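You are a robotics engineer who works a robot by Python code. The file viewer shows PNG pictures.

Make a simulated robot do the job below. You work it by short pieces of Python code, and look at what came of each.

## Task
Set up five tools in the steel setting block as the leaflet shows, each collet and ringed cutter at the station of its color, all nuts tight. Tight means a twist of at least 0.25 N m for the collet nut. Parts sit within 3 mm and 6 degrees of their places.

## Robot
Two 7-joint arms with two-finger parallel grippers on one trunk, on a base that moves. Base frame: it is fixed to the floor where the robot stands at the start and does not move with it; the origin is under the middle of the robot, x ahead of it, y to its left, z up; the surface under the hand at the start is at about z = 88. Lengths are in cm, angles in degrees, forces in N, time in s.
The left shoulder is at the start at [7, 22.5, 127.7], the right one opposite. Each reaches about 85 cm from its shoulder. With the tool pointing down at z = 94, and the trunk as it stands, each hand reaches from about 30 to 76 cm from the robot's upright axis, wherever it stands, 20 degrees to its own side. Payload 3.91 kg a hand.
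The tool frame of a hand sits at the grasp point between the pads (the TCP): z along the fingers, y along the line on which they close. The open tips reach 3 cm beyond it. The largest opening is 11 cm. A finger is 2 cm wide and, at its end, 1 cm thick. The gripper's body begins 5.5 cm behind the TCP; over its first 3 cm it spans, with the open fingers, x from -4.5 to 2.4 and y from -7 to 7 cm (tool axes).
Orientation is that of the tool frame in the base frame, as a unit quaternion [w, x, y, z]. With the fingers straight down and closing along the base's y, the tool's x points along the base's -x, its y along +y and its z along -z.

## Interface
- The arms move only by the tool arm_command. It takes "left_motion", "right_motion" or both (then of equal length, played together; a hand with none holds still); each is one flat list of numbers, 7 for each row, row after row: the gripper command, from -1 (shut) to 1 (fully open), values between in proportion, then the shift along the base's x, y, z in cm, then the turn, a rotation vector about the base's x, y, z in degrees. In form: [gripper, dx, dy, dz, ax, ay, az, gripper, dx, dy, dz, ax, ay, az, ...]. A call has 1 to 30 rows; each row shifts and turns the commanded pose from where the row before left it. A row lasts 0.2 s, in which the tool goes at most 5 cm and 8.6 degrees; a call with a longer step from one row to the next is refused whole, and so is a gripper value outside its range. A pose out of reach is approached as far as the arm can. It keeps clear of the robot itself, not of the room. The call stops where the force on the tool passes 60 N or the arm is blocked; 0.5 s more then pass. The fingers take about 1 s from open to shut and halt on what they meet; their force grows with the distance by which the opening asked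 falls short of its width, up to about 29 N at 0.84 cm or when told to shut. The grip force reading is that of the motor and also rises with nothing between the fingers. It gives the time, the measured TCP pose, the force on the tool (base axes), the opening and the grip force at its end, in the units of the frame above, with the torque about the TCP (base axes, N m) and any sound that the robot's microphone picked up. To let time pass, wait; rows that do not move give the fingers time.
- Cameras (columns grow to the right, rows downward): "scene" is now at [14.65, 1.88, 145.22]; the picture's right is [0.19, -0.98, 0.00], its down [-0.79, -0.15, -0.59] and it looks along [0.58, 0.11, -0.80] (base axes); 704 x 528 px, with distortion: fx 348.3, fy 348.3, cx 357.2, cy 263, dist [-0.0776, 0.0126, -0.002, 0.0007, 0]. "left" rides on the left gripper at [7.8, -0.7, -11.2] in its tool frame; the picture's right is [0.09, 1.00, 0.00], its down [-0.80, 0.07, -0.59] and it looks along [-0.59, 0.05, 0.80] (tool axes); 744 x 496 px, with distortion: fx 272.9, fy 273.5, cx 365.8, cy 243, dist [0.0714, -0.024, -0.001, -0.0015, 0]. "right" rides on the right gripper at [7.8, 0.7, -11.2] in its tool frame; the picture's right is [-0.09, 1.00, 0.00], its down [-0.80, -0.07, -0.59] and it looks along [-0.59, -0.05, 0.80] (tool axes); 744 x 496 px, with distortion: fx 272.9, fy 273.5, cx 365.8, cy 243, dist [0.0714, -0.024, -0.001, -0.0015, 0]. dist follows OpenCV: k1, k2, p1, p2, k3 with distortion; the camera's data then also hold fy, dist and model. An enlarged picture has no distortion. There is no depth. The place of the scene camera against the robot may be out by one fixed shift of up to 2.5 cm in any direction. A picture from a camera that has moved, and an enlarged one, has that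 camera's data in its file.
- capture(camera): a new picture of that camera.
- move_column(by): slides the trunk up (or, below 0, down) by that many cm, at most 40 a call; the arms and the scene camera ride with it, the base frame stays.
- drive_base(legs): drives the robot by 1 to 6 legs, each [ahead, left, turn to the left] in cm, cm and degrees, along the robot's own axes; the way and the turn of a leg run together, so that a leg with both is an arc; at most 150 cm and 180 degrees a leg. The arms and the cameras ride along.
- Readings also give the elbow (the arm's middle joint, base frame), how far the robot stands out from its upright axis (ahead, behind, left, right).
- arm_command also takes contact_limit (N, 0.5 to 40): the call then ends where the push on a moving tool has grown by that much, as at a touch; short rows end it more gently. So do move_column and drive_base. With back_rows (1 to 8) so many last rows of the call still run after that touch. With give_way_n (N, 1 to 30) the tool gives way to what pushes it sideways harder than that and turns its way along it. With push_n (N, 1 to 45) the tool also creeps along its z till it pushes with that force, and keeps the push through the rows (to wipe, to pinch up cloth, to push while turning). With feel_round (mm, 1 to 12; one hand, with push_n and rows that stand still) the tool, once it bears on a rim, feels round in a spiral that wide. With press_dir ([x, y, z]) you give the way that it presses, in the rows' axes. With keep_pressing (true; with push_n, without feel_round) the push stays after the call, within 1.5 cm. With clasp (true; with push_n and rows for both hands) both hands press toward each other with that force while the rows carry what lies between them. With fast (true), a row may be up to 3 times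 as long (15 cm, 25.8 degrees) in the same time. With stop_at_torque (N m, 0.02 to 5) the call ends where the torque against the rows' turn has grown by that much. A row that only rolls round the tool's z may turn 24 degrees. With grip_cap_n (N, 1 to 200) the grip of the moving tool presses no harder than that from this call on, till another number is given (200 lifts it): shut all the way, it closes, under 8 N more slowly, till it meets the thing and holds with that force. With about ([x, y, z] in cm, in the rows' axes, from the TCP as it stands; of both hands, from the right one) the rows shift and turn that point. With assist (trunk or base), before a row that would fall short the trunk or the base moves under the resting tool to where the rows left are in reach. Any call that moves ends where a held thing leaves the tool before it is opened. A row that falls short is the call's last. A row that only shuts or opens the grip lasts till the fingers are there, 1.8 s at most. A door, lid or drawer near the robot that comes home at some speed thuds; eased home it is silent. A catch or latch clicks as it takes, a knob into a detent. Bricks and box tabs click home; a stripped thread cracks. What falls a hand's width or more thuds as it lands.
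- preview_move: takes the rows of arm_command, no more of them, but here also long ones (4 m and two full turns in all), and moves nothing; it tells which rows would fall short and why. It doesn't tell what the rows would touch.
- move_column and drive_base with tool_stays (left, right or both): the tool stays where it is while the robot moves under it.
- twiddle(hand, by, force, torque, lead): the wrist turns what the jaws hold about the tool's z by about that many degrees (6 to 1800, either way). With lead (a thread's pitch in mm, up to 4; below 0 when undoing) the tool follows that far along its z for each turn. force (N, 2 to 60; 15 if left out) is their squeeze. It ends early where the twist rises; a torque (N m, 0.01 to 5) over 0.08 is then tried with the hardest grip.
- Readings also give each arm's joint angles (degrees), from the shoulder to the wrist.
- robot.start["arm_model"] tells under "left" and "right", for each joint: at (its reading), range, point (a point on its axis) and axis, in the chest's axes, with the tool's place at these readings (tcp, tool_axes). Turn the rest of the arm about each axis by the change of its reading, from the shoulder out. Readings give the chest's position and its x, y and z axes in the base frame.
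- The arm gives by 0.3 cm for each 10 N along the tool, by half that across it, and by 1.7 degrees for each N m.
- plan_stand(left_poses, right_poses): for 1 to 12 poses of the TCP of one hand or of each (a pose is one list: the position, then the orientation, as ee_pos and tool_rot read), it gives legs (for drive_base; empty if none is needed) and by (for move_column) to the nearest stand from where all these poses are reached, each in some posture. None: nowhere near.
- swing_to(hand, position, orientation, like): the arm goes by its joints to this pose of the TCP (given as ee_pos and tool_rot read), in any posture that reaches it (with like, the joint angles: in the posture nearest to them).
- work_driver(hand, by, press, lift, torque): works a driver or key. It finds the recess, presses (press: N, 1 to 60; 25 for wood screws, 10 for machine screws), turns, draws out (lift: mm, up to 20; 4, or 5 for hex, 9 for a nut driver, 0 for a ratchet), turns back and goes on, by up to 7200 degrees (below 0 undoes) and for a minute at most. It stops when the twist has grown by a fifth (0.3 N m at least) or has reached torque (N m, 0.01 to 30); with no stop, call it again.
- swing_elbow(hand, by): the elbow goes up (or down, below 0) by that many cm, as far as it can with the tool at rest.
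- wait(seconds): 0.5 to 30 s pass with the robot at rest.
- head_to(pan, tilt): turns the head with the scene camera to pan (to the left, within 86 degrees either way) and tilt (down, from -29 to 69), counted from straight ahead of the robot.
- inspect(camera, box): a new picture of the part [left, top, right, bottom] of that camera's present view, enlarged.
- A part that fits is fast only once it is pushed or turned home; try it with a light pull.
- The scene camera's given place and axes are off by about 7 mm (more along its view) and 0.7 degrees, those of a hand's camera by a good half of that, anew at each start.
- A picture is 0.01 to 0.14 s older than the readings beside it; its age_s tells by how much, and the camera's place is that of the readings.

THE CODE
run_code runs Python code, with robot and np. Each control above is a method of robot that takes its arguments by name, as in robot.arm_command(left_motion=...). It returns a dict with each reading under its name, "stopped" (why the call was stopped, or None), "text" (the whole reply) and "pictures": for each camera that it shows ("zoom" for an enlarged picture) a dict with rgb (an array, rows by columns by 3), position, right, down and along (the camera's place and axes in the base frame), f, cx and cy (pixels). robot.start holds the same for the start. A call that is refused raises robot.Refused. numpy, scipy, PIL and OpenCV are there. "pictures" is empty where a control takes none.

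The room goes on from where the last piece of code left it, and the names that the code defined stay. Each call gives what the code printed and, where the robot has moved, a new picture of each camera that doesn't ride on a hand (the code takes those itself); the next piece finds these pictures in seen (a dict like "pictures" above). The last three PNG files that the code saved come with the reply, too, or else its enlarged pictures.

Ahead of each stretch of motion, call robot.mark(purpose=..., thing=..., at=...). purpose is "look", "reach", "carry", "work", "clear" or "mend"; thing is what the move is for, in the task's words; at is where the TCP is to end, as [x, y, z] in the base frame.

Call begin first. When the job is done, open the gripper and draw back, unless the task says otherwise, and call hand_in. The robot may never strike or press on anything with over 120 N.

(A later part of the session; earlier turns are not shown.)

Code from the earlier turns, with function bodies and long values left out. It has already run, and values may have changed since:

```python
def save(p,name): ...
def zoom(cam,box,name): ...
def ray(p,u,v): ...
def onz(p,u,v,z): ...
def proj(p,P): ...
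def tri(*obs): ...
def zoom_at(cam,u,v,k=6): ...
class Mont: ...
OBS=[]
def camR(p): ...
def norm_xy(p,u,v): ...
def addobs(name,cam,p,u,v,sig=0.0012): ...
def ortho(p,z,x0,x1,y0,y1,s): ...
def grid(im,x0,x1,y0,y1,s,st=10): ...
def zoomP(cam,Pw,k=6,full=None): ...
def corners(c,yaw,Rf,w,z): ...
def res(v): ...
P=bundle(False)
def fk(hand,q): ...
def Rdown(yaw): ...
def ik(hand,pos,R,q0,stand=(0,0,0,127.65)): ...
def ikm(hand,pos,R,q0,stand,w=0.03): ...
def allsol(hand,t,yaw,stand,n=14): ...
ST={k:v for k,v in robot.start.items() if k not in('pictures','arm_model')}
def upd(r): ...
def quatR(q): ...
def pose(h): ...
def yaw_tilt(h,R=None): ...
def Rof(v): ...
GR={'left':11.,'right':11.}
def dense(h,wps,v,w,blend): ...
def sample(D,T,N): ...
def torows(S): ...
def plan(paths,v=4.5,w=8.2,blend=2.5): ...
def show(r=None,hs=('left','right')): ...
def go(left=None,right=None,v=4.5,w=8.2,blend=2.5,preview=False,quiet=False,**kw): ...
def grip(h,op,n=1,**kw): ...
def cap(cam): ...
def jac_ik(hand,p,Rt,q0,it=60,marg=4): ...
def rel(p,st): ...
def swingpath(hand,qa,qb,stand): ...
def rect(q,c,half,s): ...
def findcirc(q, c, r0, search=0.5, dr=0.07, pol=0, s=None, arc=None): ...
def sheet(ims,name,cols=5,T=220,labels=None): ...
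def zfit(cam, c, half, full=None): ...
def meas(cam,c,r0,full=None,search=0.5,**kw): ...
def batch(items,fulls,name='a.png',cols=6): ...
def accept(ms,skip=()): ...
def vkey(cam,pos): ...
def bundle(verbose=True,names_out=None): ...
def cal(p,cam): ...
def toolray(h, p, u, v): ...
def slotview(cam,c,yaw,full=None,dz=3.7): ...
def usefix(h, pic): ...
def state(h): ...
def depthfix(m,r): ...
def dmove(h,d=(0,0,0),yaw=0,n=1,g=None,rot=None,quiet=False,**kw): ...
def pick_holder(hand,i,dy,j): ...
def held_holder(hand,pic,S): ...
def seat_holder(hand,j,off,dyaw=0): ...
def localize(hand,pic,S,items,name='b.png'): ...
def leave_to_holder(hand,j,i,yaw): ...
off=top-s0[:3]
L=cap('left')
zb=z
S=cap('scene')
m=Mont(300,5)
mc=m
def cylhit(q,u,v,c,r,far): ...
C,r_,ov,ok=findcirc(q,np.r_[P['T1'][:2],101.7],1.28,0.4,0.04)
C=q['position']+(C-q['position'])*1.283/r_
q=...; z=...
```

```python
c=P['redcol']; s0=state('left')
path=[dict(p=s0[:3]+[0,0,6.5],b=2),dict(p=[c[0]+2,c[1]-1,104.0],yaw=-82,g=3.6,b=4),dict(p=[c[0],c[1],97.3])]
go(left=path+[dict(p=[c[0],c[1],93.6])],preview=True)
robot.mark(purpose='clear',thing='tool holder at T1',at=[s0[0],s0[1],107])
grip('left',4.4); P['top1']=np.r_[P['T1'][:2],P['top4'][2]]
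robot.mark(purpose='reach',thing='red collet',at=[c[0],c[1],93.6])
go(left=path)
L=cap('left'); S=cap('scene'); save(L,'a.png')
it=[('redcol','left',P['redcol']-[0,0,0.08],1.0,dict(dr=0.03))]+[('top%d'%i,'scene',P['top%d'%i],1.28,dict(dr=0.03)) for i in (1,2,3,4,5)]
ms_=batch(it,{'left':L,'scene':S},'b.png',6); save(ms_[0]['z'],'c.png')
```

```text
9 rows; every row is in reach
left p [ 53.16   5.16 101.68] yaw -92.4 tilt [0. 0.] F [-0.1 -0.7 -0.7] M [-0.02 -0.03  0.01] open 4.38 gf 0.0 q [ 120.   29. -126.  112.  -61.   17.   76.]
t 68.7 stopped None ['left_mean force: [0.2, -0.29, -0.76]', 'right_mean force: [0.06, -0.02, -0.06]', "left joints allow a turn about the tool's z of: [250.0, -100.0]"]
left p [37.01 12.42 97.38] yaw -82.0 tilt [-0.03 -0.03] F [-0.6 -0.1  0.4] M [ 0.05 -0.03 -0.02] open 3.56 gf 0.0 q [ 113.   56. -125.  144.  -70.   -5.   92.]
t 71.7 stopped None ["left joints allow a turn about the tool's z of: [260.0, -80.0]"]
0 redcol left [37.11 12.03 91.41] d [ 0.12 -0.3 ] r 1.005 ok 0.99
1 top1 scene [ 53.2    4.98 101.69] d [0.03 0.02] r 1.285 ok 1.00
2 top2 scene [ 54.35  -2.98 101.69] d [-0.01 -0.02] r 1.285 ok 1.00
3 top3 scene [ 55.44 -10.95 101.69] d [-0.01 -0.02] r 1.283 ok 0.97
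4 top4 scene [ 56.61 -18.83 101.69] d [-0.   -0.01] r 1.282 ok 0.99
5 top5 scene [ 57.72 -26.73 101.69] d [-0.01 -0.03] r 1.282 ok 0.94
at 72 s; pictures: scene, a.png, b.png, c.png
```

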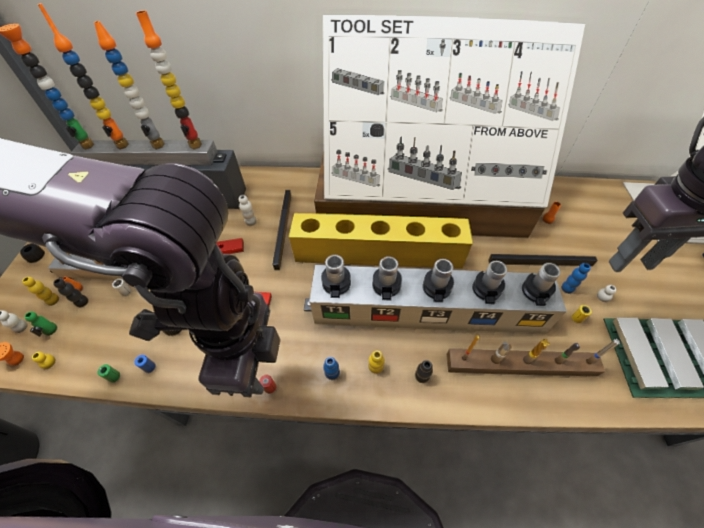

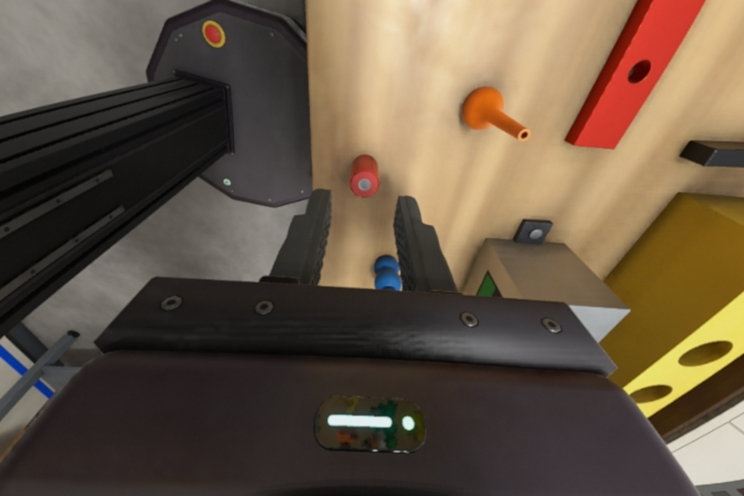

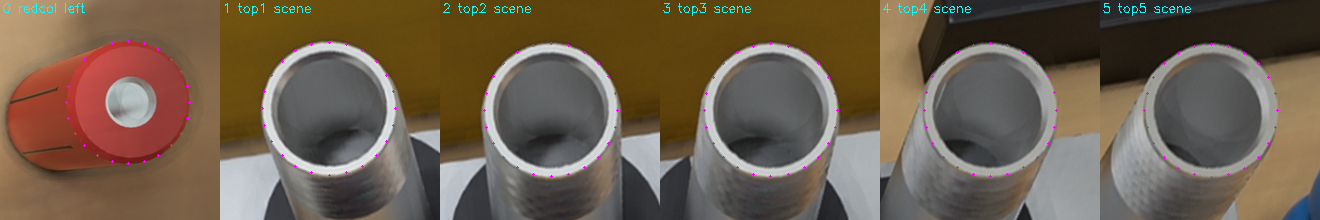

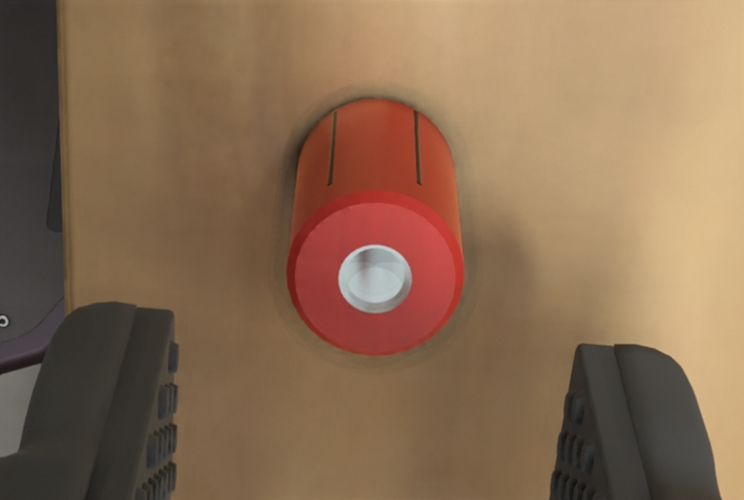

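```python
accept(ms_,skip=(0,)); bundle(False)
GC={'left':np.array([-0.05,-0.08,0]),'right':np.array([0.0,0.1,0])}
ZT=88.5; ZH=P['top4'][2]; print(ZH)
def grab(hand,C,ztcp,v=2.0,**kw):
    R=pose(hand)[1]; t=np.r_[C[:2],0]-R@GC[hand]; s=state(hand)
    go(**{hand:[dict(p=[t[0],t[1],s[2]-min(1.2,0.4*(s[2]-ztcp))],v=v),dict(p=[t[0],t[1],ztcp],v=v)]},blend=0.6,quiet=True)
    grip(hand,0,**kw)
grab('left',ms_[0]['C'],93.6)
Lg=cap('left'); save(zoomP('left',state('left')[:3]-[0,0,2.5],6,Lg),'a.png')
s0=state('left'); T=P['top2']
path=[dict(p=s0[:3]+[0.3,0,3.0],v=3,b=1),dict(p=[s0[0]+5,s0[1]-3,107.0],b=4),dict(p=[T[0]-3,T[1]+3,109.6],b=2),dict(p=[T[0],T[1],108.6],yaw=-82)]
go(left=path,preview=True)
```

```text
101.69320814879035
left p [37.24 12.04 93.62] yaw -82.0 tilt [-0.03  0.03] F [ 1.1  0.6 -0.7] M [ 0.02  0.03 -0.04] open 1.84 gf 29.4 q [ 104.   54. -126.  139.  -67.  -13.   88.]
t 73.7 stopped None ['left_mean force: [-0.25, -0.06, 0.14]', 'right_mean force: [0.33, -0.04, -0.39]', "left joints allow a turn about the tool's z of: [260.0, -80.0]"]
9 rows; every row is in reach
at 74 s; pictures: scene, a.png
```

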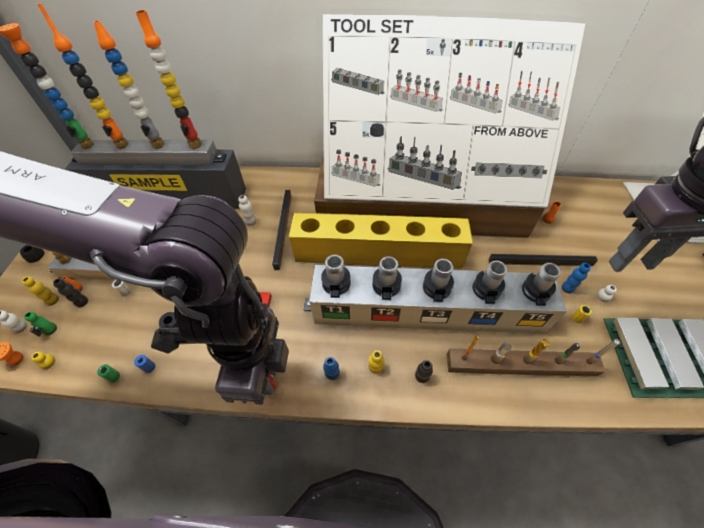

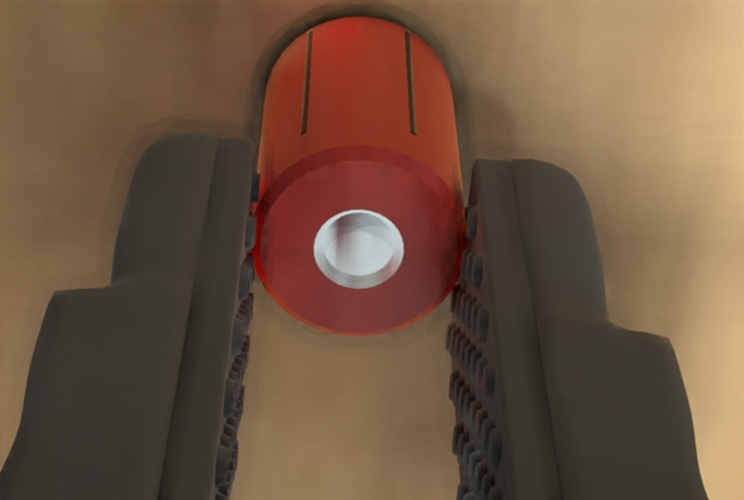

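```python
robot.mark(purpose='carry',thing='red collet to station T2',at=[T[0],T[1],104.8])
go(left=path)
L=cap('left'); S=cap('scene'); save(L,'c.png')
save(zoomP('left',P['top2']+[0,0,2.5],5,L),'a.png'); save(zoomP('scene',P['top2']+[0,0,1.5],6,S),'b.png')
```

```text
left p [ 54.42  -3.02 108.43] yaw -82.0 tilt [-0.03 -0.03] F [ 0.4  0.1 -0.7] M [ 0.01 -0.02 -0.02] open 1.84 gf 29.8 q [ 121.   18. -114.  102.  -70.   26.   91.]
t 76.1 stopped None ["left joints allow a turn about the tool's z of: [280.0, -80.0]"]
at 76 s; pictures: scene, c.png, a.png, b.png
```

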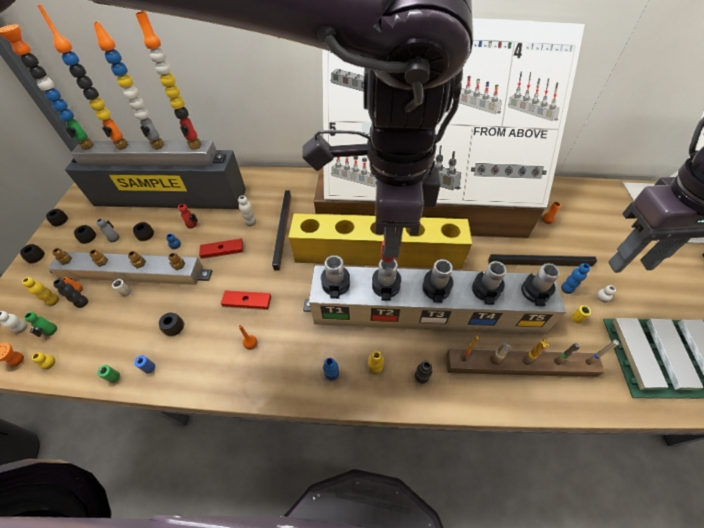

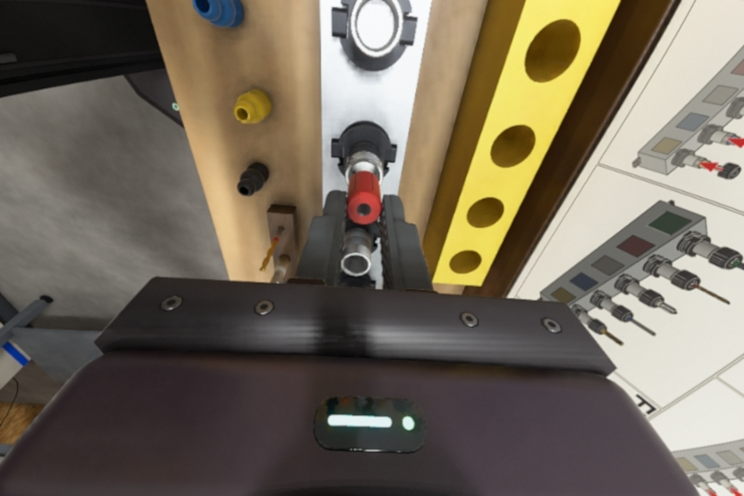

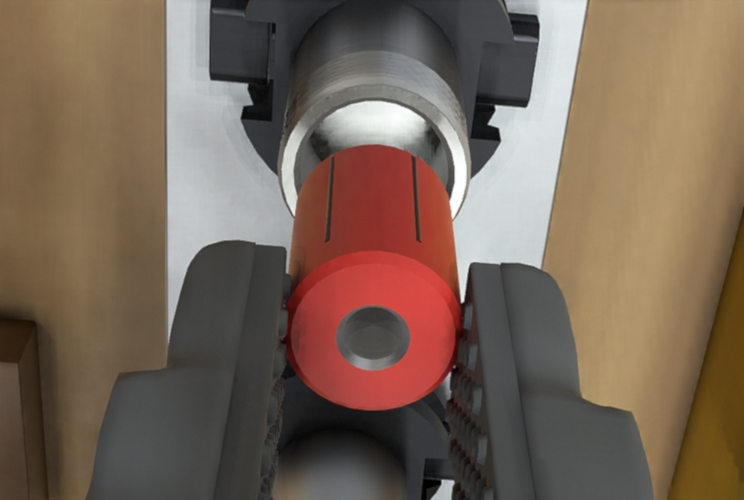

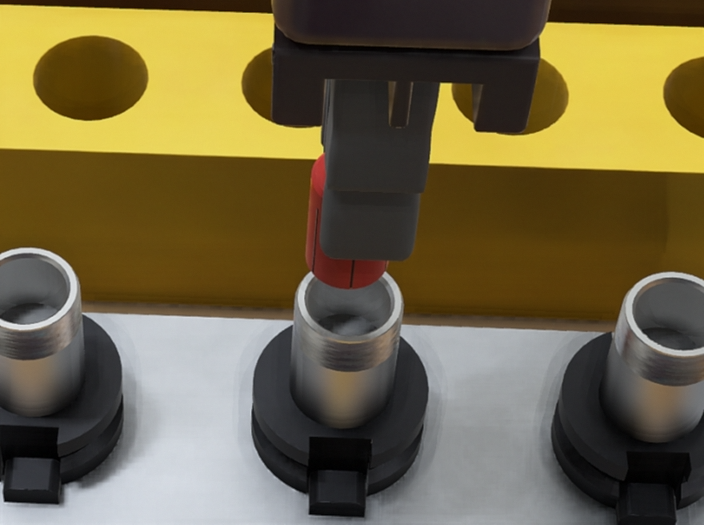

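```python
def azim(cam,pic,c):
    d=cal(pic,cam)['position']-c; return np.degrees(np.arctan2(d[1],d[0]))
def viewfix(hand,L,S,items,name='b.png'):
    # items: (name, cam, radius, kw)
    ms=batch([(n,cam,P[n],r,kw) for n,cam,r,kw in items],{hand:L,'scene':S},name,6)
    accept(ms,skip=[i for i,m in enumerate(ms) if m['ok']<0.7 or np.linalg.norm((m['C']-P[m['name']])[:2])>0.47]); bundle(False); usefix(hand,L); return ms
def two_view(hand,L,S,c,r,arcw=80,search=0.45,pol=0):
    mh=meas(hand,c,r,L,search=search,dr=0.02,arc=(azim(hand,L,c),arcw),pol=pol); ms=meas('scene',c,r,S,search=search,dr=0.02,arc=(azim('scene',S,c),arcw),pol=pol)
    X,res=tri((cal(mh['z'],hand),*mh['uv']),(cal(ms['z'],'scene'),*ms['uv']))
    print(' hand',mh['C'],'%.3f'%mh['r'],'scene',ms['C'],'%.3f'%ms['r'],'tri',X,res); return X,mh,ms
az=azim('left',L,P['top2'])
viewfix('left',L,S,[('top2','left',1.283,dict(dr=0.015,arc=(az,100))),('top3','left',1.283,dict(dr=0.03)),('top1','left',1.283,dict(dr=0.03,arc=(az+180,120))),('top1','scene',1.28,dict(dr=0.03)),('top2','scene',1.28,dict(dr=0.02,arc=(180,110))),('top3','scene',1.28,dict(dr=0.03))])
s0=state('left'); mt_=meas('left',s0[:3]-[0,0,2.2],1.0,L,dr=0.04); print('collet top',mt_['C'],mt_['r'],depthfix(mt_,1.003))
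X,mh,ms=two_view('left',L,S,s0[:3]-[0,0,5.05],1.0); print('target',P['top2'],'delta',P['top2']-X)
sheet([mt_['ov'],mh['ov'],ms['ov']],'a.png',3,300)
```

```text
0 top2 left [ 54.41  -3.25 101.69] d [ 0.06 -0.28] r 1.251 ok 0.76
1 top3 left [ 55.46 -11.08 101.69] d [ 0.02 -0.15] r 1.289 ok 0.97
2 top1 left [ 53.21   4.93 101.69] d [ 0.01 -0.06] r 1.284 ok 1.00
3 top1 scene [ 53.18   5.   101.69] d [-0.03  0.01] r 1.285 ok 1.00
4 top2 scene [ 54.35  -2.96 101.69] d [-0.01  0.01] r 1.289 ok 0.68
5 top3 scene [ 55.42 -10.93 101.69] d [-0.02 -0.  ] r 1.285 ok 0.96
fix left [ 54.4   -2.95 108.38 -81.97  -0.05  -0.08] shift [-0.02  0.07 -0.05]
collet top [ 54.33  -2.89 106.18] 1.0181879613221387 [ 54.31  -2.78 106.38]
 hand [ 54.31  -2.83 103.33] 1.010 scene [ 54.44  -2.78 103.33] 1.008 tri [ 54.3   -2.78 103.49] [0.02, 0.02]
target [ 54.37  -3.09 101.73] delta [ 0.07 -0.31 -1.75]
at 76 s; pictures: b.png, a.png
```

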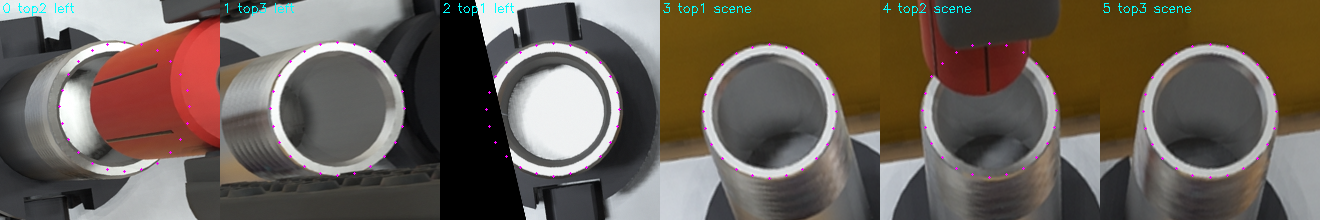

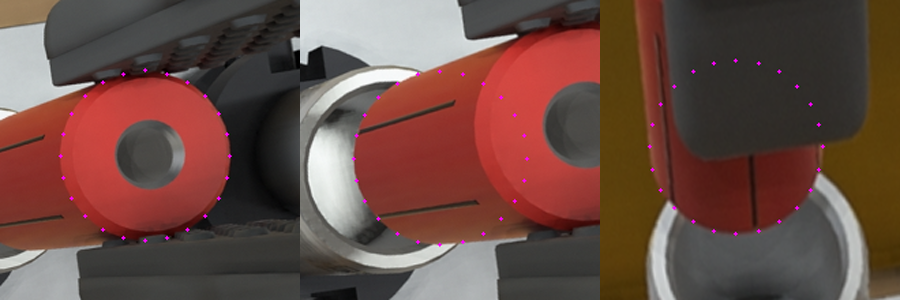

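```python
def dropobs(name,cam,pic):
    k=vkey(cam,np.array(pic['position'],float)); n=len(OBS); OBS[:]=[o for o in OBS if not(o[0]==name and vkey(o[1],o[2])==k)]; print('dropped',n-len(OBS))
dropobs('top2','left',L); bundle(False); usefix('left',L)
m2=meas('left',P['top2'],1.10,L,search=0.15,dr=0.01,arc=(az,95),pol=1); print(m2['C'],m2['r'],P['top2'],P['T2'])
X,mh,ms=two_view('left',L,S,state('left')[:3]-[0,0,4.9],1.0); print('delta',P['top2']-X)
sheet([m2['ov'],mh['ov'],ms['ov']],'a.png',3,300)
for i in range(1,6): print(P['top%d'%i]-P['T%d'%i])
```

```text
dropped 1
fix left [ 54.41  -2.98 108.39 -81.97  -0.04  -0.08] shift [-0.01  0.04 -0.04]
[ 54.35  -2.97 101.71] 1.1115960733457708 [ 54.34  -2.98 101.71] [54.3  -2.99 95.87]
 hand [ 54.31  -2.81 103.49] 1.003 scene [ 54.32  -2.81 103.49] 1.009 tri [ 54.31  -2.81 103.5 ] [0.01, 0.01]
delta [ 0.03 -0.17 -1.78]
[0.02 0.02 5.85]
[0.05 0.01 5.85]
[ 0.   -0.04  5.84]
[0.03 0.05 5.85]
[0.04 0.08 5.84]
at 76 s; pictures: a.png
```

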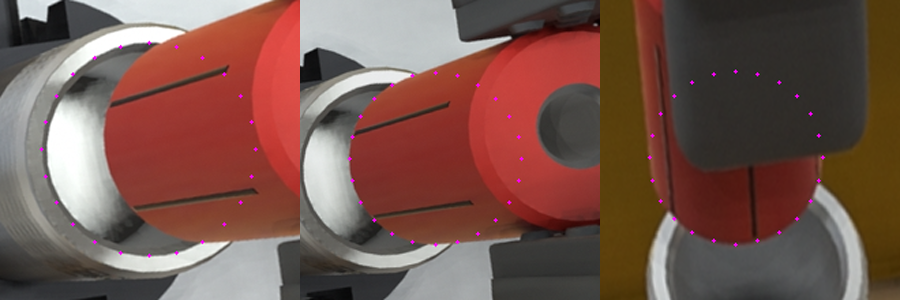

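```python
def insert(hand,d,gap,depth,lim=8,step=0.35,extra=0.3,**kw):
    g=float(np.clip(GR[hand]/5.5-1,-1,1)); d0=min(0.6,max(0.0,gap-0.9)); tot=gap+depth+extra-d0; n=int(np.ceil(tot/step))
    rows=[g,float(d[0]),float(d[1]),-d0,0,0,0]+[g,0,0,-tot/n,0,0,0]*n
    z0=state(hand)[2]; r=upd(robot.arm_command(**{hand+'_motion':rows},contact_limit=lim,**kw)); show(None,[hand]); print('stopped:',(r['stopped'] or '')[:40],'went down %.2f of %.2f'%(z0-state(hand)[2],gap+depth),[l for l in r['text'].split('\n') if 'sound' in l or 'click' in l or 'heard' in l]); return r
r=insert('left',(0.03,-0.17),1.70,2.0)
L=cap('left'); S=cap('scene')
save(zoomP('left',P['top2']+[0,0,0.5],6,L),'a.png'); save(zoomP('scene',P['top2']+[0,0,0.5],6,S),'b.png')
```

```text
left p [ 54.55  -3.3  104.8 ] yaw -82.0 tilt [ 0.03 -0.03] F [ 0.1  0.8 -0.5] M [ 0.05 -0.01  0.01] open 1.84 gf 29.0 q [ 117.   17. -115.  102.  -68.   21.   91.]
stopped: stopped in row 11 (left hand): the force went down 3.59 of 3.70 []
at 79 s; pictures: scene, a.png, b.png
```

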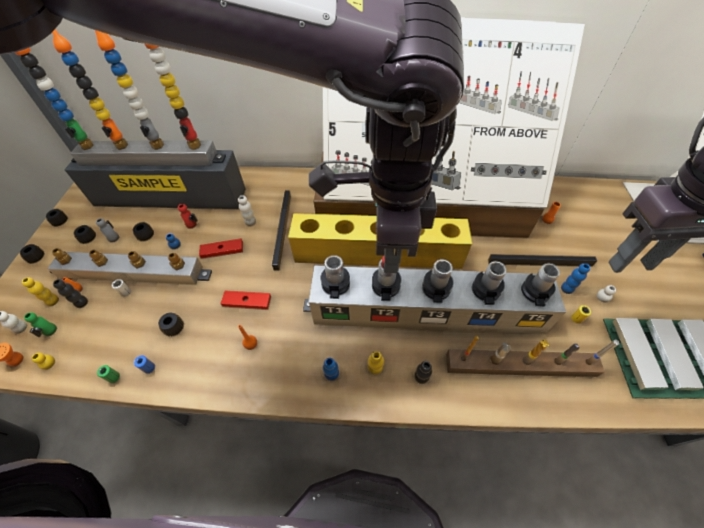

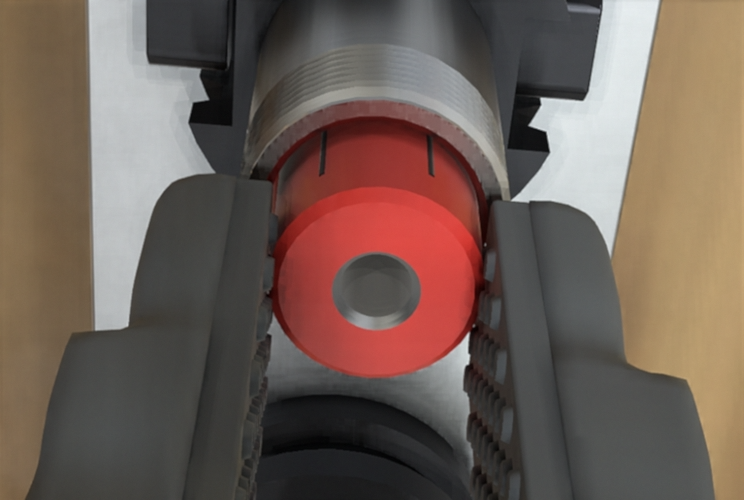

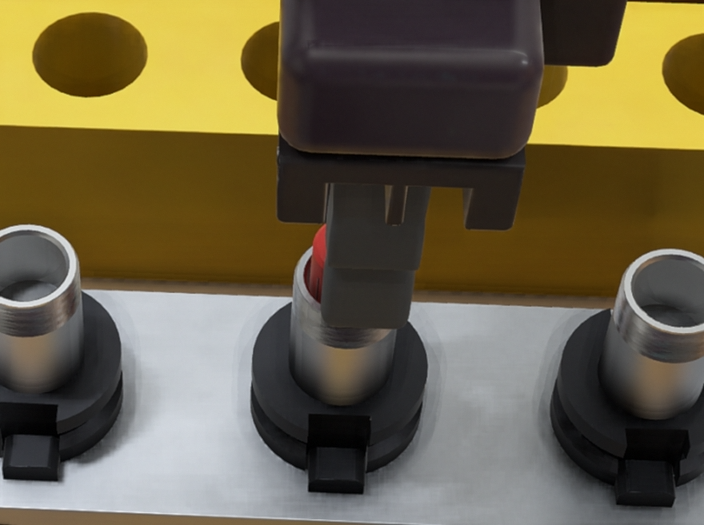

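```python
c=P['greencol']; s0=state('left')
path=[dict(p=s0[:3]+[0,0,4.0],b=1.5),dict(p=[c[0]+2,c[1]-4,104.5],yaw=-75,b=5),dict(p=[c[0],c[1],97.3])]
go(left=path+[dict(p=[c[0],c[1],93.6])],preview=True)
robot.mark(purpose='clear',thing='red collet at T2',at=[s0[0],s0[1],108.8])
grip('left',3.6)
```

```text
14 rows; left hand would fall short: row 8, 9, 10, 11, 12 (row 8: joint 3, 5 at its end (1 is at the shoulder); short by 0.6 cm and 0.0 degrees; another posture of the arm reaches the last pose; with assist the robot looks for a place from which the rows are in reach)
left p [ 54.54  -3.11 104.71] yaw -81.9 tilt [0.03 0.03] F [ 0.5 -0.2  0.2] M [-0.01  0.01  0.  ] open 3.58 gf 0.0 q [ 117.   17. -115.  102.  -68.   21.   91.]
t 81.0 stopped None ['left_mean force: [-0.08, 0.21, 0.24]', 'right_mean force: [0.04, -0.14, -0.02]', "left joints allow a turn about the tool's z of: [280.0, -80.0]"]
at 81 s; pictures: scene
```

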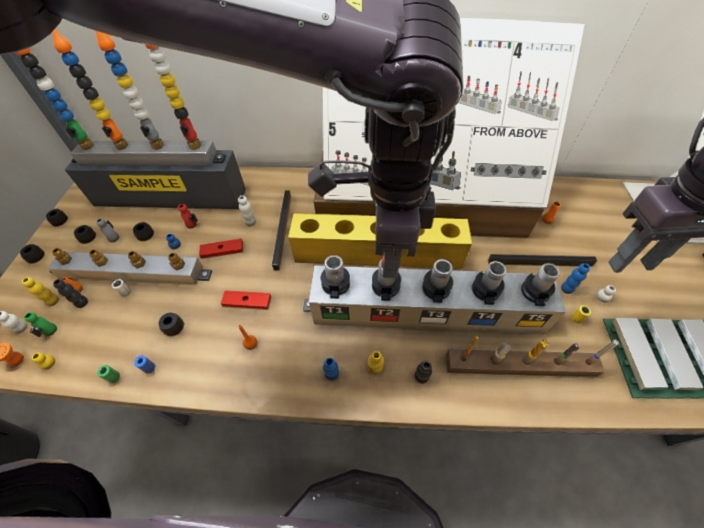

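```python
s0=state('left')
for n,yaw in (('greencol',-75),('bluecol',-75),('whitecol',-15)):
    c=P[n]
    for zz in (99.5,):
        path=[dict(p=s0[:3]+[0,0,4.0],b=1.5),dict(p=[47,12,106],b=4),dict(p=[c[0]+2,c[1]-5,zz],yaw=yaw,b=4),dict(p=[c[0],c[1],97.0])]
        print(n,zz); go(left=path+[dict(p=[c[0],c[1],93.6])],preview=True)
def bestq(hand,t,yaw,stn):
    out=[]
    for q0 in ([110,50,-125,120,-70,0,90],[125,70,-140,120,-70,0,90],[80,75,-100,120,-75,-10,90],[60,85,-80,120,-75,-10,90]):
        q,e=ikm(hand,t,Rdown(yaw),np.array(q0,float),stn); out.append((round(e,2),np.round(q)))
    return out
for t in ((33,38.2,97),(33,38.2,93.6),(48.2,45.7,97),(48.2,45.7,101)):
    for hz in (127.65,135): print(t,hz,bestq('left',t,-60,(8.78,-7.31,0,hz))[:3])
```

```text
greencol 99.5
14 rows; left hand would fall short: row 9, 10, 11, 12, 13 (row 9: joint 3, 5 at its end (1 is at the shoulder); short by 1.7 cm and 0.0 degrees; another posture of the arm reaches the last pose; with assist the robot looks for a place from which the rows are in reach)
bluecol 99.5
12 rows; left hand would fall short: row 9, 10, 11 (row 9: joint 3, 5 at its end (1 is at the shoulder); short by 2.9 cm and 1.0 degrees; another posture of the arm reaches the last pose; with assist the robot looks for a place from which the rows are in reach)
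whitecol 99.5
16 rows; every row is in reach
(33, 38.2, 97) 127.65 [(np.float64(0.0), array([ 28., 121., -59., 130., -53.,   5.,  49.])), (np.float64(0.0), array([ 28., 121., -59., 130., -53.,   5.,  49.])), (np.float64(0.0), array([ 28., 121., -59., 130., -53.,   5.,  49.]))]
(33, 38.2, 97) 135 [(np.float64(0.0), array([ 17., 111., -60., 123., -44.,  -3.,  48.])), (np.float64(0.0), array([ 17., 111., -60., 123., -44.,  -3.,  48.])), (np.float64(0.0), array([ 17., 111., -60., 123., -44.,  -3.,  48.]))]
(33, 38.2, 93.6) 127.65 [(np.float64(0.0), array([ 23., 116., -61., 127., -49.,   1.,  49.])), (np.float64(0.0), array([ 23., 116., -61., 127., -49.,   1.,  49.])), (np.float64(0.0), array([ 23., 116., -61., 127., -49.,   1.,  49.]))]
(33, 38.2, 93.6) 135 [(np.float64(0.0), array([ 11., 106., -59., 119., -41.,  -6.,  46.])), (np.float64(0.0), array([ 11., 106., -59., 119., -41.,  -6.,  46.])), (np.float64(0.0), array([ 11., 106., -59., 119., -41.,  -6.,  46.]))]
(48.2, 45.7, 97) 127.65 [(np.float64(0.01), array([ 87.,  86., -94.,  88., -82.,  -0.,  33.])), (np.float64(0.01), array([ 87.,  86., -94.,  88., -82.,  -0.,  33.])), (np.float64(0.01), array([ 87.,  86., -94.,  88., -82.,  -0.,  33.]))]
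(48.2, 45.7, 97) 135 [(np.float64(0.0), array([ 70.,  82., -90.,  84., -70.,  -1.,  32.])), (np.float64(0.0), array([ 70.,  82., -90.,  84., -70.,  -1.,  32.])), (np.float64(0.0), array([ 70.,  82., -90.,  84., -70.,  -1.,  32.]))]
(48.2, 45.7, 101) 127.65 [(np.float64(0.17), array([ 141.,   83., -147.,   90.,  -84.,    5.,   34.])), (np.float64(0.17), array([ 141.,   83., -147.,   90.,  -84.,    5.,   34.])), (np.float64(0.0), array([-20., 120., -10.,  97., -55.,  24.,  47.]))]
(48.2, 45.7, 101) 135 [(np.float64(0.01), array([ 79.,  85., -92.,  87., -77.,  -0.,  32.])), (np.float64(0.01), array([ 79.,  85., -92.,  87., -77.,  -0.,  32.])), (np.float64(0.01), array([ 79.,  85., -92.,  87., -77.,  -0.,  32.]))]
at 81 s; pictures: scene
```

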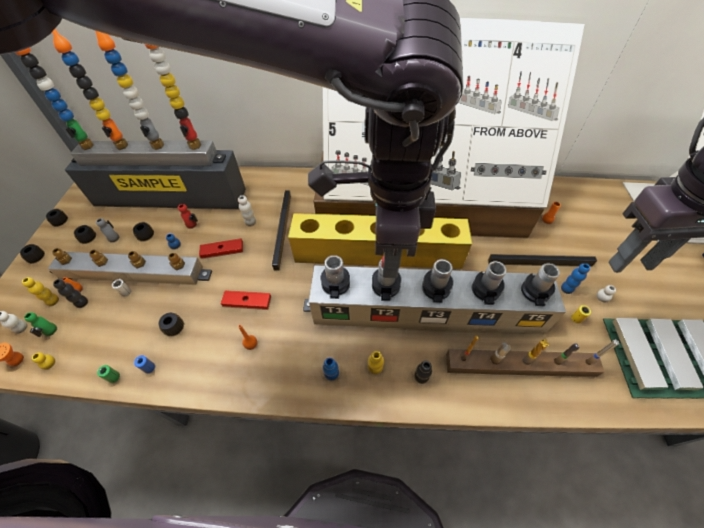

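```python
def pv(hand,path,dz=0,dxy=(0,0),**kw):
    pp=[dict(w,p=np.array(w['p'],float)-[dxy[0],dxy[1],dz]) for w in path]
    S=plan({hand:pp},kw.get('v',4.5),8.2,2.5); R=torows(S[hand])
    while len(R)>30:
        S[hand]=np.r_[S[hand][:-1:2],S[hand][-1:]]; R=torows(S[hand])
    r=robot.preview_move(**{hand+'_motion':[float(x) for x in R.ravel()]}); t=r['text']; print('  ',len(R),'rows;',t[:150]); return t
for dz in (6,10,14):
    for n,yaw,j in (('greencol',-75,1),('bluecol',-75,4),('whitecol',-15,3)):
        c=P[n]; T=P['top%d'%j]
        path=[dict(p=s0[:3]+[0,0,4.0],b=1.5),dict(p=[47,12,106],b=4),dict(p=[c[0]+2,c[1]-5,99.5],yaw=yaw,b=4),dict(p=[c[0],c[1],97.0]),dict(p=[c[0],c[1],93.6],b=0),dict(p=[c[0]+1,c[1]-2,100]),dict(p=[44,14,107]),dict(p=[T[0]-3,T[1]+3,110],yaw=-80),dict(p=[T[0],T[1],108.6]),dict(p=[T[0],T[1],104.6])]
        print(dz,n); pv('left',path,dz)
```

```text
6 greencol
   24 rows; every row is in reach
6 bluecol
   27 rows; every row is in reach
6 whitecol
   17 rows; every row is in reach
10 greencol
   25 rows; every row is in reach
10 bluecol
   27 rows; every row is in reach
10 whitecol
   17 rows; every row is in reach
14 greencol
   26 rows; every row is in reach
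14 bluecol
   28 rows; every row is in reach
14 whitecol
   18 rows; every row is in reach
at 81 s; pictures: scene
```

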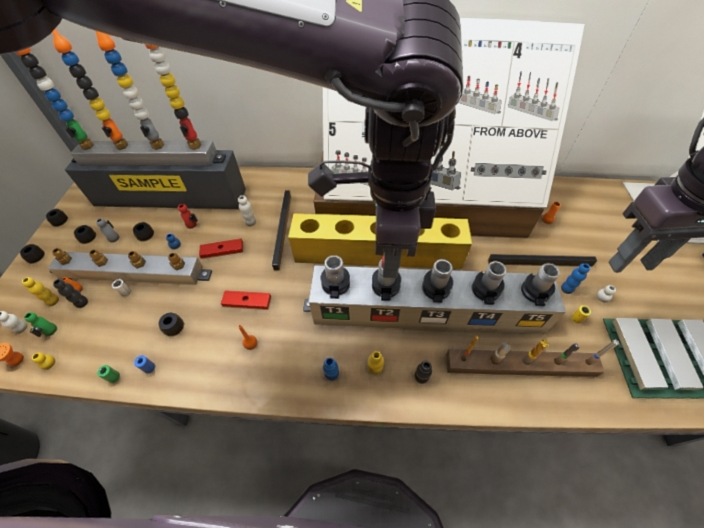

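```python
robot.mark(purpose='clear',thing='red collet at T2',at=[54.5,-3.1,111.7])
r=upd(robot.move_column(by=7)); show(r)
c=P['greencol']
robot.mark(purpose='reach',thing='green collet',at=[c[0],c[1],93.6])
path=[dict(p=[47,12,107],b=5),dict(p=[c[0]+2,c[1]-5,99.8],yaw=-75,b=4),dict(p=[c[0],c[1],97.2])]
t=pv('left',path+[dict(p=[c[0],c[1],93.6])])
if 'every row' in t:
    go(left=path)
    L=cap('left'); S=cap('scene'); save(L,'a.png')
    P['col2']=np.r_[P['top2'][:2],102.62]
    it=[('greencol','left',P['greencol']-[0,0,0.08],1.0,dict(dr=0.03)),('bluecol','left',P['bluecol']-[0,0,0.08],1.0,dict(dr=0.03))]+[('top%d'%i,'scene',P['top%d'%i],1.28,dict(dr=0.03)) for i in (1,3)]+[('col2','scene',P['col2'],1.0,dict(dr=0.03))]
    ms_=batch(it,{'left':L,'scene':S},'b.png',6); save(zoomP('scene',P['top2'],6,S),'c.png')
```

```text
left p [ 54.39  -3.22 111.73] yaw -81.9 tilt [0.03 0.03] F [-0.1 -0.2  0.3] M [0.05 0.05 0.  ] open 3.58 gf 0.0 q [ 117.   17. -115.  102.  -68.   22.   91.]
right p [ 58.61 -37.06 113.85] yaw 14.9 tilt [0.05 0.01] F [ 0.1 -0.7 -0.4] M [-0.04  0.04  0.05] open 4.05 gf 0.1 q [ 127.   49. -130.   99.  -75.   21.  120.]
t 82.4 stopped None []
   13 rows; every row is in reach
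left p [33.   38.24 97.16] yaw -75.0 tilt [-0.06 -0.01] F [ 0.  -0.2 -0.5] M [ 0.03  0.01 -0.03] open 3.58 gf 0.0 q [  93.  112. -117.  121.  -69.  -13.   22.]
t 85.9 stopped None ["left joints allow a turn about the tool's z of: [190.0, -150.0]"]
0 greencol left [32.98 37.92 91.41] d [ 0.02 -0.3 ] r 1.003 ok 0.88
1 bluecol left [35.8  32.76 91.41] d [ 0.04 -0.35] r 1.006 ok 0.99
2 top1 scene [ 53.17   4.96 101.71] d [-0.02 -0.02] r 1.283 ok 1.00
3 top3 scene [ 55.43 -10.95 101.72] d [-0.01  0.01] r 1.281 ok 1.00
4 col2 scene [ 54.46  -3.02 102.62] d [ 0.12 -0.04] r 1.005 ok 0.97
at 86 s; pictures: scene, a.png, b.png, c.png
```

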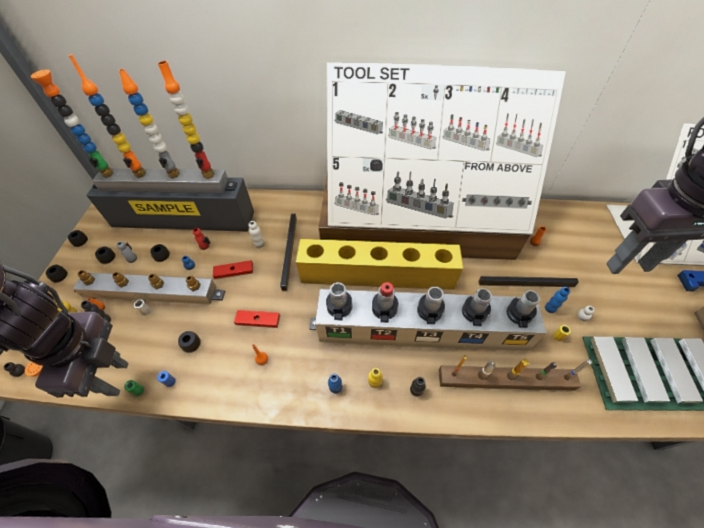

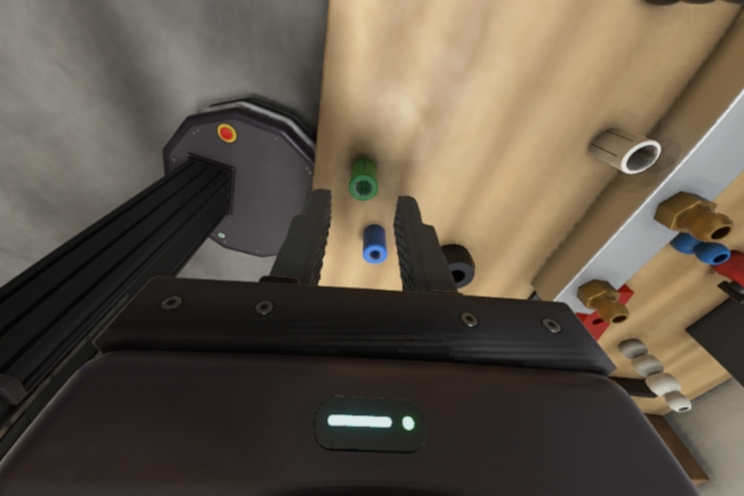

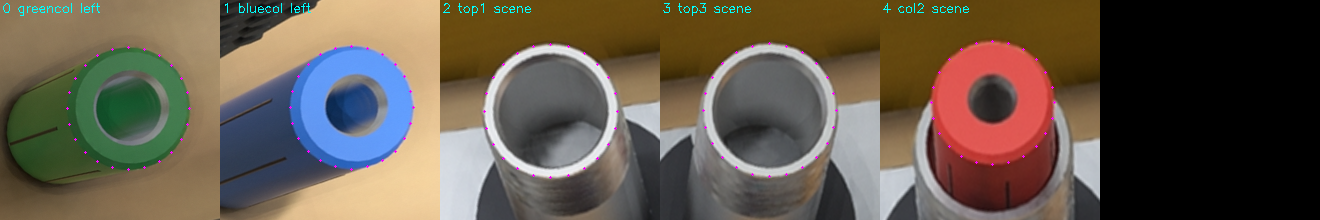

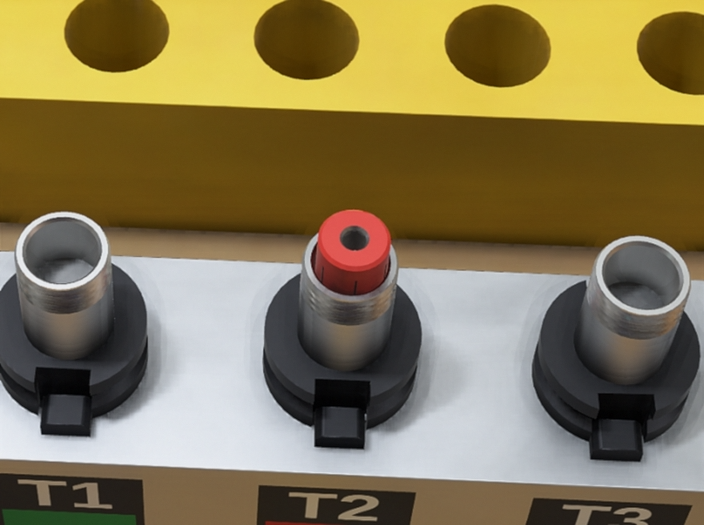

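```python
accept(ms_,skip=(4,)); bundle(False); print(P['greencol'],P['bluecol'],P['whitecol'])
usefix('left',L)
grab('left',P['greencol'],P['greencol'][2]+3-0.85)
save(zoomP('left',state('left')[:3]-[0,0,2.5],6),'c.png')
s0=state('left'); T=P['top1']
path=[dict(p=s0[:3]+[0,0,3.5],v=3,b=1.5),dict(p=[s0[0]+2,s0[1]-4,101],b=3),dict(p=[T[0]-5,T[1]+8,109.5],yaw=-82,b=4),dict(p=[T[0],T[1],108.6])]
t=pv('left',path+[dict(p=[T[0],T[1],104.6])])
def collet_hover(hand,j,name='a.png'):
    global L,S
    L=cap(hand); S=cap('scene'); n='top%d'%j; az=azim(hand,L,P[n])
    items=[(n,hand,1.105,dict(dr=0.012,arc=(az,95),pol=1,search=0.45)),(n,'scene',1.283,dict(dr=0.015,arc=(azim('scene',S,P[n]),110),search=0.25))]
    items+=[('top%d'%i,'scene',1.283,dict(dr=0.015,search=0.25,arc=(azim('scene',S,P['top%d'%i]),110))) for i in (j-1,j+1) if 1<=i<=5]
    ms=batch([(n_,cam,P[n_],r,kw) for n_,cam,r,kw in items],{hand:L,'scene':S},'b.png',6)
    dh=ms[0]['C']-P[n]; ds=np.median([m['C']-P[m['name']] for m in ms[1:]],axis=0)
    s0=state(hand); c=s0[:3]-[0,0,5.05]
    mh=meas(hand,c,1.0,L,search=0.45,dr=0.02,arc=(azim(hand,L,c),80)); msn=meas('scene',c,1.0,S,search=0.45,dr=0.02,arc=(azim('scene',S,c),80))
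    qa=cal(mh['z'],hand); qa['position']=qa['position']-dh; qb=cal(msn['z'],'scene'); qb['position']=qb['position']-ds
    X,res=tri((qa,*mh['uv']),(qb,*msn['uv'])); d=P[n]-X
    print('hand',mh['C']-dh,'%.3f'%mh['r'],'scene',msn['C']-ds,'%.3f'%msn['r'],'tri',X,res,'delta',d,'below tcp',s0[2]-X[2])
    sheet([ms[0]['ov'],ms[1]['ov'],mh['ov'],msn['ov']],name,4,280); return d
if 'every row' in t and 1.6<ST['left_opening']<2.1:
    robot.mark(purpose='carry',thing='green collet to station T1',at=[T[0],T[1],104.9])
    go(left=path); d=collet_hover('left',1)
```

```text
[32.94 38.09 91.61] [35.73 33.01 91.61] [48.12 45.54 91.61]
fix left [ 33.    38.3   97.14 -75.04  -0.13  -0.02] shift [ 0.    0.06 -0.02]
left p [33.   38.15 93.99] yaw -75.2 tilt [-0.11  0.08] F [-0.4  0.3 -1.2] M [0.04 0.04 0.  ] open 1.91 gf 29.6 q [  90.  108. -122.  118.  -61.  -14.   21.]
t 87.7 stopped None ['left_mean force: [0.12, -0.2, 0.05]', 'right_mean force: [0.22, -0.29, -0.12]', "left joints allow a turn about the tool's z of: [190.0, -150.0]"]
   12 rows; every row is in reach
left p [ 42.32  21.98 106.  ] yaw -79.0 tilt [0. 0.] F [-0.1  0.3  0.2] M [-0.02 -0.04  0.02] open 0.0 gf 22.7 q [  97.   77. -104.  132.  -84.   -4.   65.]
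t 89.7 stopped stopped in row 8 (left hand): the held thing left the tool; the commanded pose is now the measured one ["left joints allow a turn about the tool's z of: [230.0, -100.0]", 'stopped in row 8 (left hand): the held thing left the tool; the commanded pose is now the measured one']
0 top1 left [ 52.9    5.42 101.74] d [-0.27  0.45] r 1.081 ok 0.56
1 top1 scene [ 53.06   5.2  101.74] d [-0.12  0.22] r 1.224 ok 0.64
2 top2 scene [ 54.25  -2.79 101.74] d [-0.08  0.18] r 1.247 ok 0.58
hand [ 42.32  22.   100.95] 1.014 scene [ 42.02  22.06 100.95] 1.029 tri [ 42.18  22.05 100.94] [0.15, 0.15] delta [ 11.   -17.08   0.8 ] below tcp 5.058754141602591
at 90 s; pictures: scene, c.png, b.png, a.png
```

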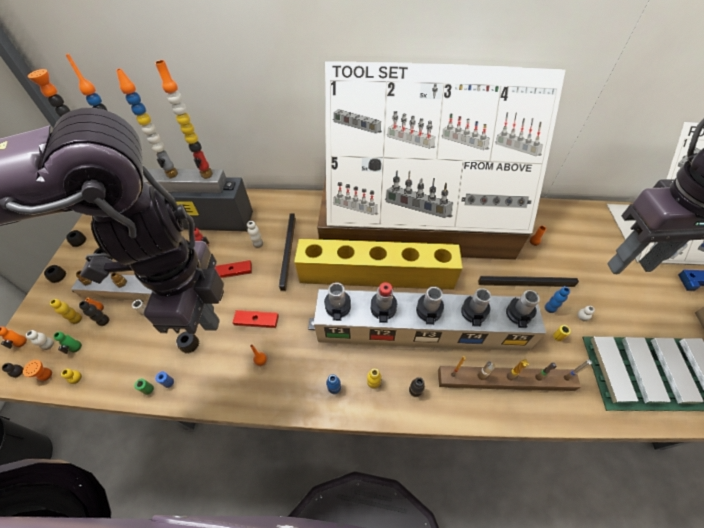

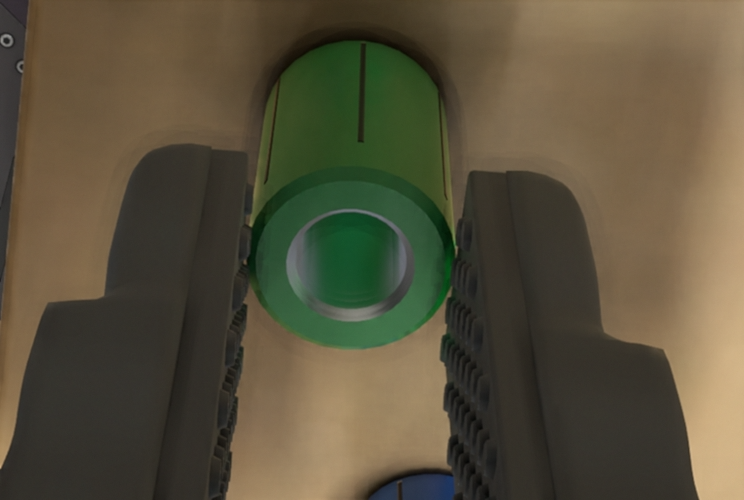

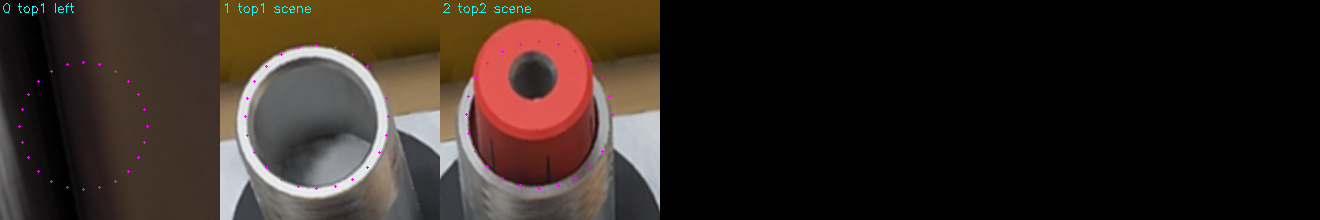

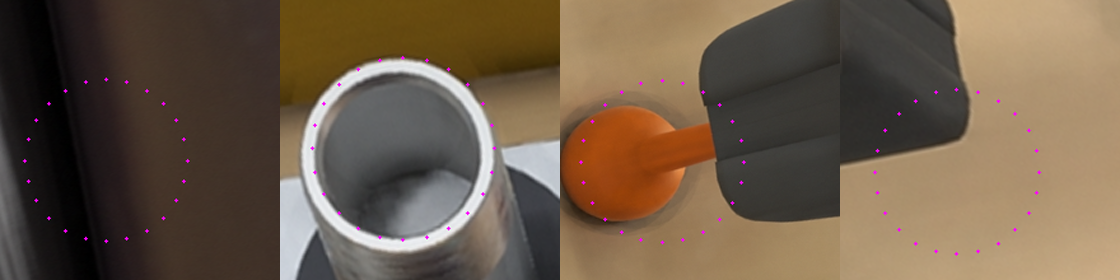

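```python
S=cap('scene'); L=cap('left'); save(L,'b.png')
z=zoom('scene',[100,340,217,428],'a.png'); print(onz(cal(z,'scene'),352,264,91.5))
print(r['text'][:0]); print(ST['text'])
```

```text
[33.92 33.24 91.5 ]

time: 89.7
left_ee_pos: [42.32, 21.98, 106.0]
left_tool_rot: [0.0, 0.636, 0.772, 0.0]
left_force: [-0.1, 0.3, 0.2]
left_moment: [-0.02, -0.04, 0.02]
left_opening: 0.0
left_finger_force: 22.7
left_joint angles: [96.9, 77.2, -103.7, 131.7, -83.9, -3.7, 65.2]
left_elbow: [24.58, 43.73, 135.45]
right_ee_pos: [58.28, -36.58, 114.17]
right_tool_rot: [0.002, -0.13, 0.992, 0.001]
right_force: [-0.1, 0.1, -0.2]
right_moment: [0.04, -0.01, 0.01]
right_opening: 4.05
right_finger_force: 0.0
right_joint angles: [126.4, 48.6, -130.4, 99.5, -74.5, 20.7, 120.4]
right_elbow: [33.76, -51.49, 146.48]
left joints allow a turn about the tool's z of: [230.0, -100.0]
trunk travel left (down, up): [-84.7, 9.3]
robot x, y, heading: [8.77, -7.31, 0.1]
stands out: [54.7, 26.5, 58.5, 51.8]
chest position: [9.08, -7.16, 135.12]
chest axes: [[1.0, -0.0001, -0.0019], [0.0001, 1.0, -0.0018], [0.0019, 0.0018, 1.0]]
head pan, tilt: [11.0, 53.3]
stopped in row 8 (left hand): the held thing left the tool; the commanded pose is now the measured one
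at 90 s; pictures: b.png, a.png
```

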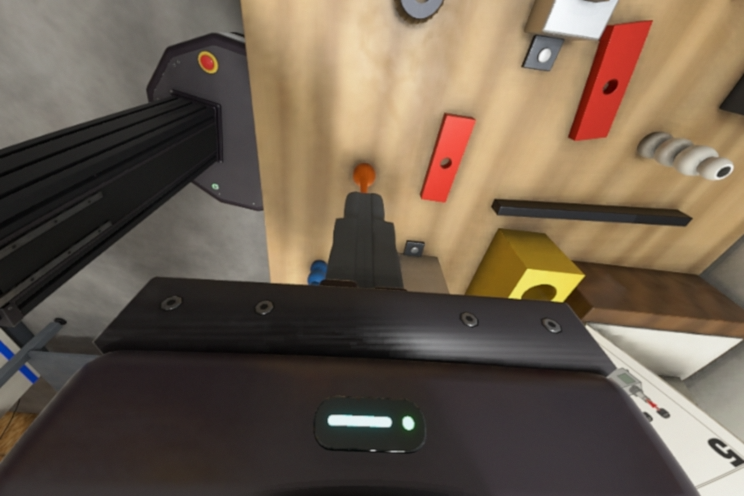

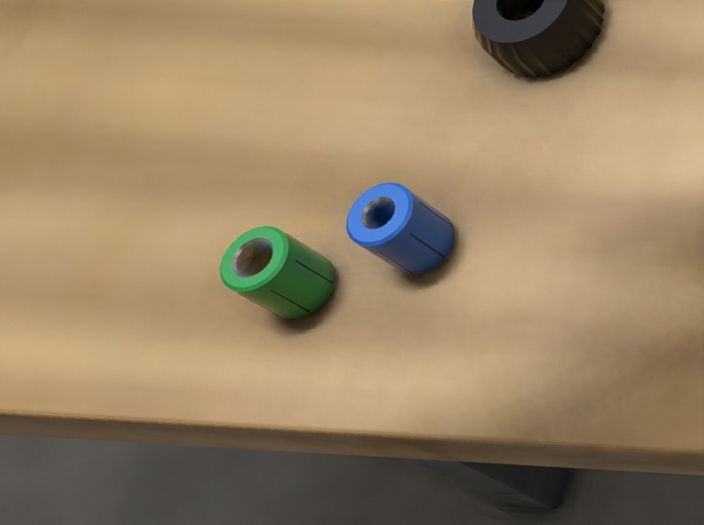

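```python
q=cal(z,'scene'); g0=onz(q,253,257,91.55); b0=onz(q,378,214,91.55); print(g0,b0,P['bluecol'])
c=g0+(P['bluecol']-b0); print(c)
OBS[:]=[o for o in OBS if o[0]!='greencol']; P['greencol']=c.copy(); GR['left']=0.0
path=[dict(p=[c[0]+2.5,c[1]-4,100.0],yaw=-62,g=3.6,b=4),dict(p=[c[0],c[1],97.0])]
t=pv('left',path+[dict(p=[c[0],c[1],93.0])])
if 'every row' in t:
    robot.mark(purpose='mend',thing='green collet',at=[c[0],c[1],93.0])
    go(left=path,v=3.5)
    L=cap('left'); S=cap('scene'); save(L,'a.png')
    it=[('greencol','left',P['greencol']-[0,0,0.1],1.0,dict(dr=0.03,search=0.6)),('bluecol','left',P['bluecol']-[0,0,0.1],1.0,dict(dr=0.03))]
    ms_=batch(it,{'left':L,'scene':S},'b.png',6); print([depthfix(m,1.003) for m in ms_])
```

```text
[33.51 36.35 91.55] [35.47 33.25 91.55] [35.73 33.01 91.61]
[33.76 36.1  91.61]
   6 rows; every row is in reach
left p [33.96 36.18 96.8 ] yaw -62.2 tilt [0.06 0.02] F [0.4 0.7 0.5] M [ 0.   -0.01 -0.05] open 3.89 gf 0.0 q [  84.  107. -111.  123.  -65.  -13.   41.]
t 91.9 stopped None ["left joints allow a turn about the tool's z of: [210.0, -130.0]"]
0 greencol left [33.69 36.16 91.51] d [-0.08  0.06] r 0.991 ok 0.94
1 bluecol left [35.68 33.09 91.51] d [-0.05  0.08] r 0.991 ok 0.99
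[array([33.74, 36.08, 91.31]), array([35.75, 32.97, 91.32])]
at 92 s; pictures: scene, a.png, b.png
```

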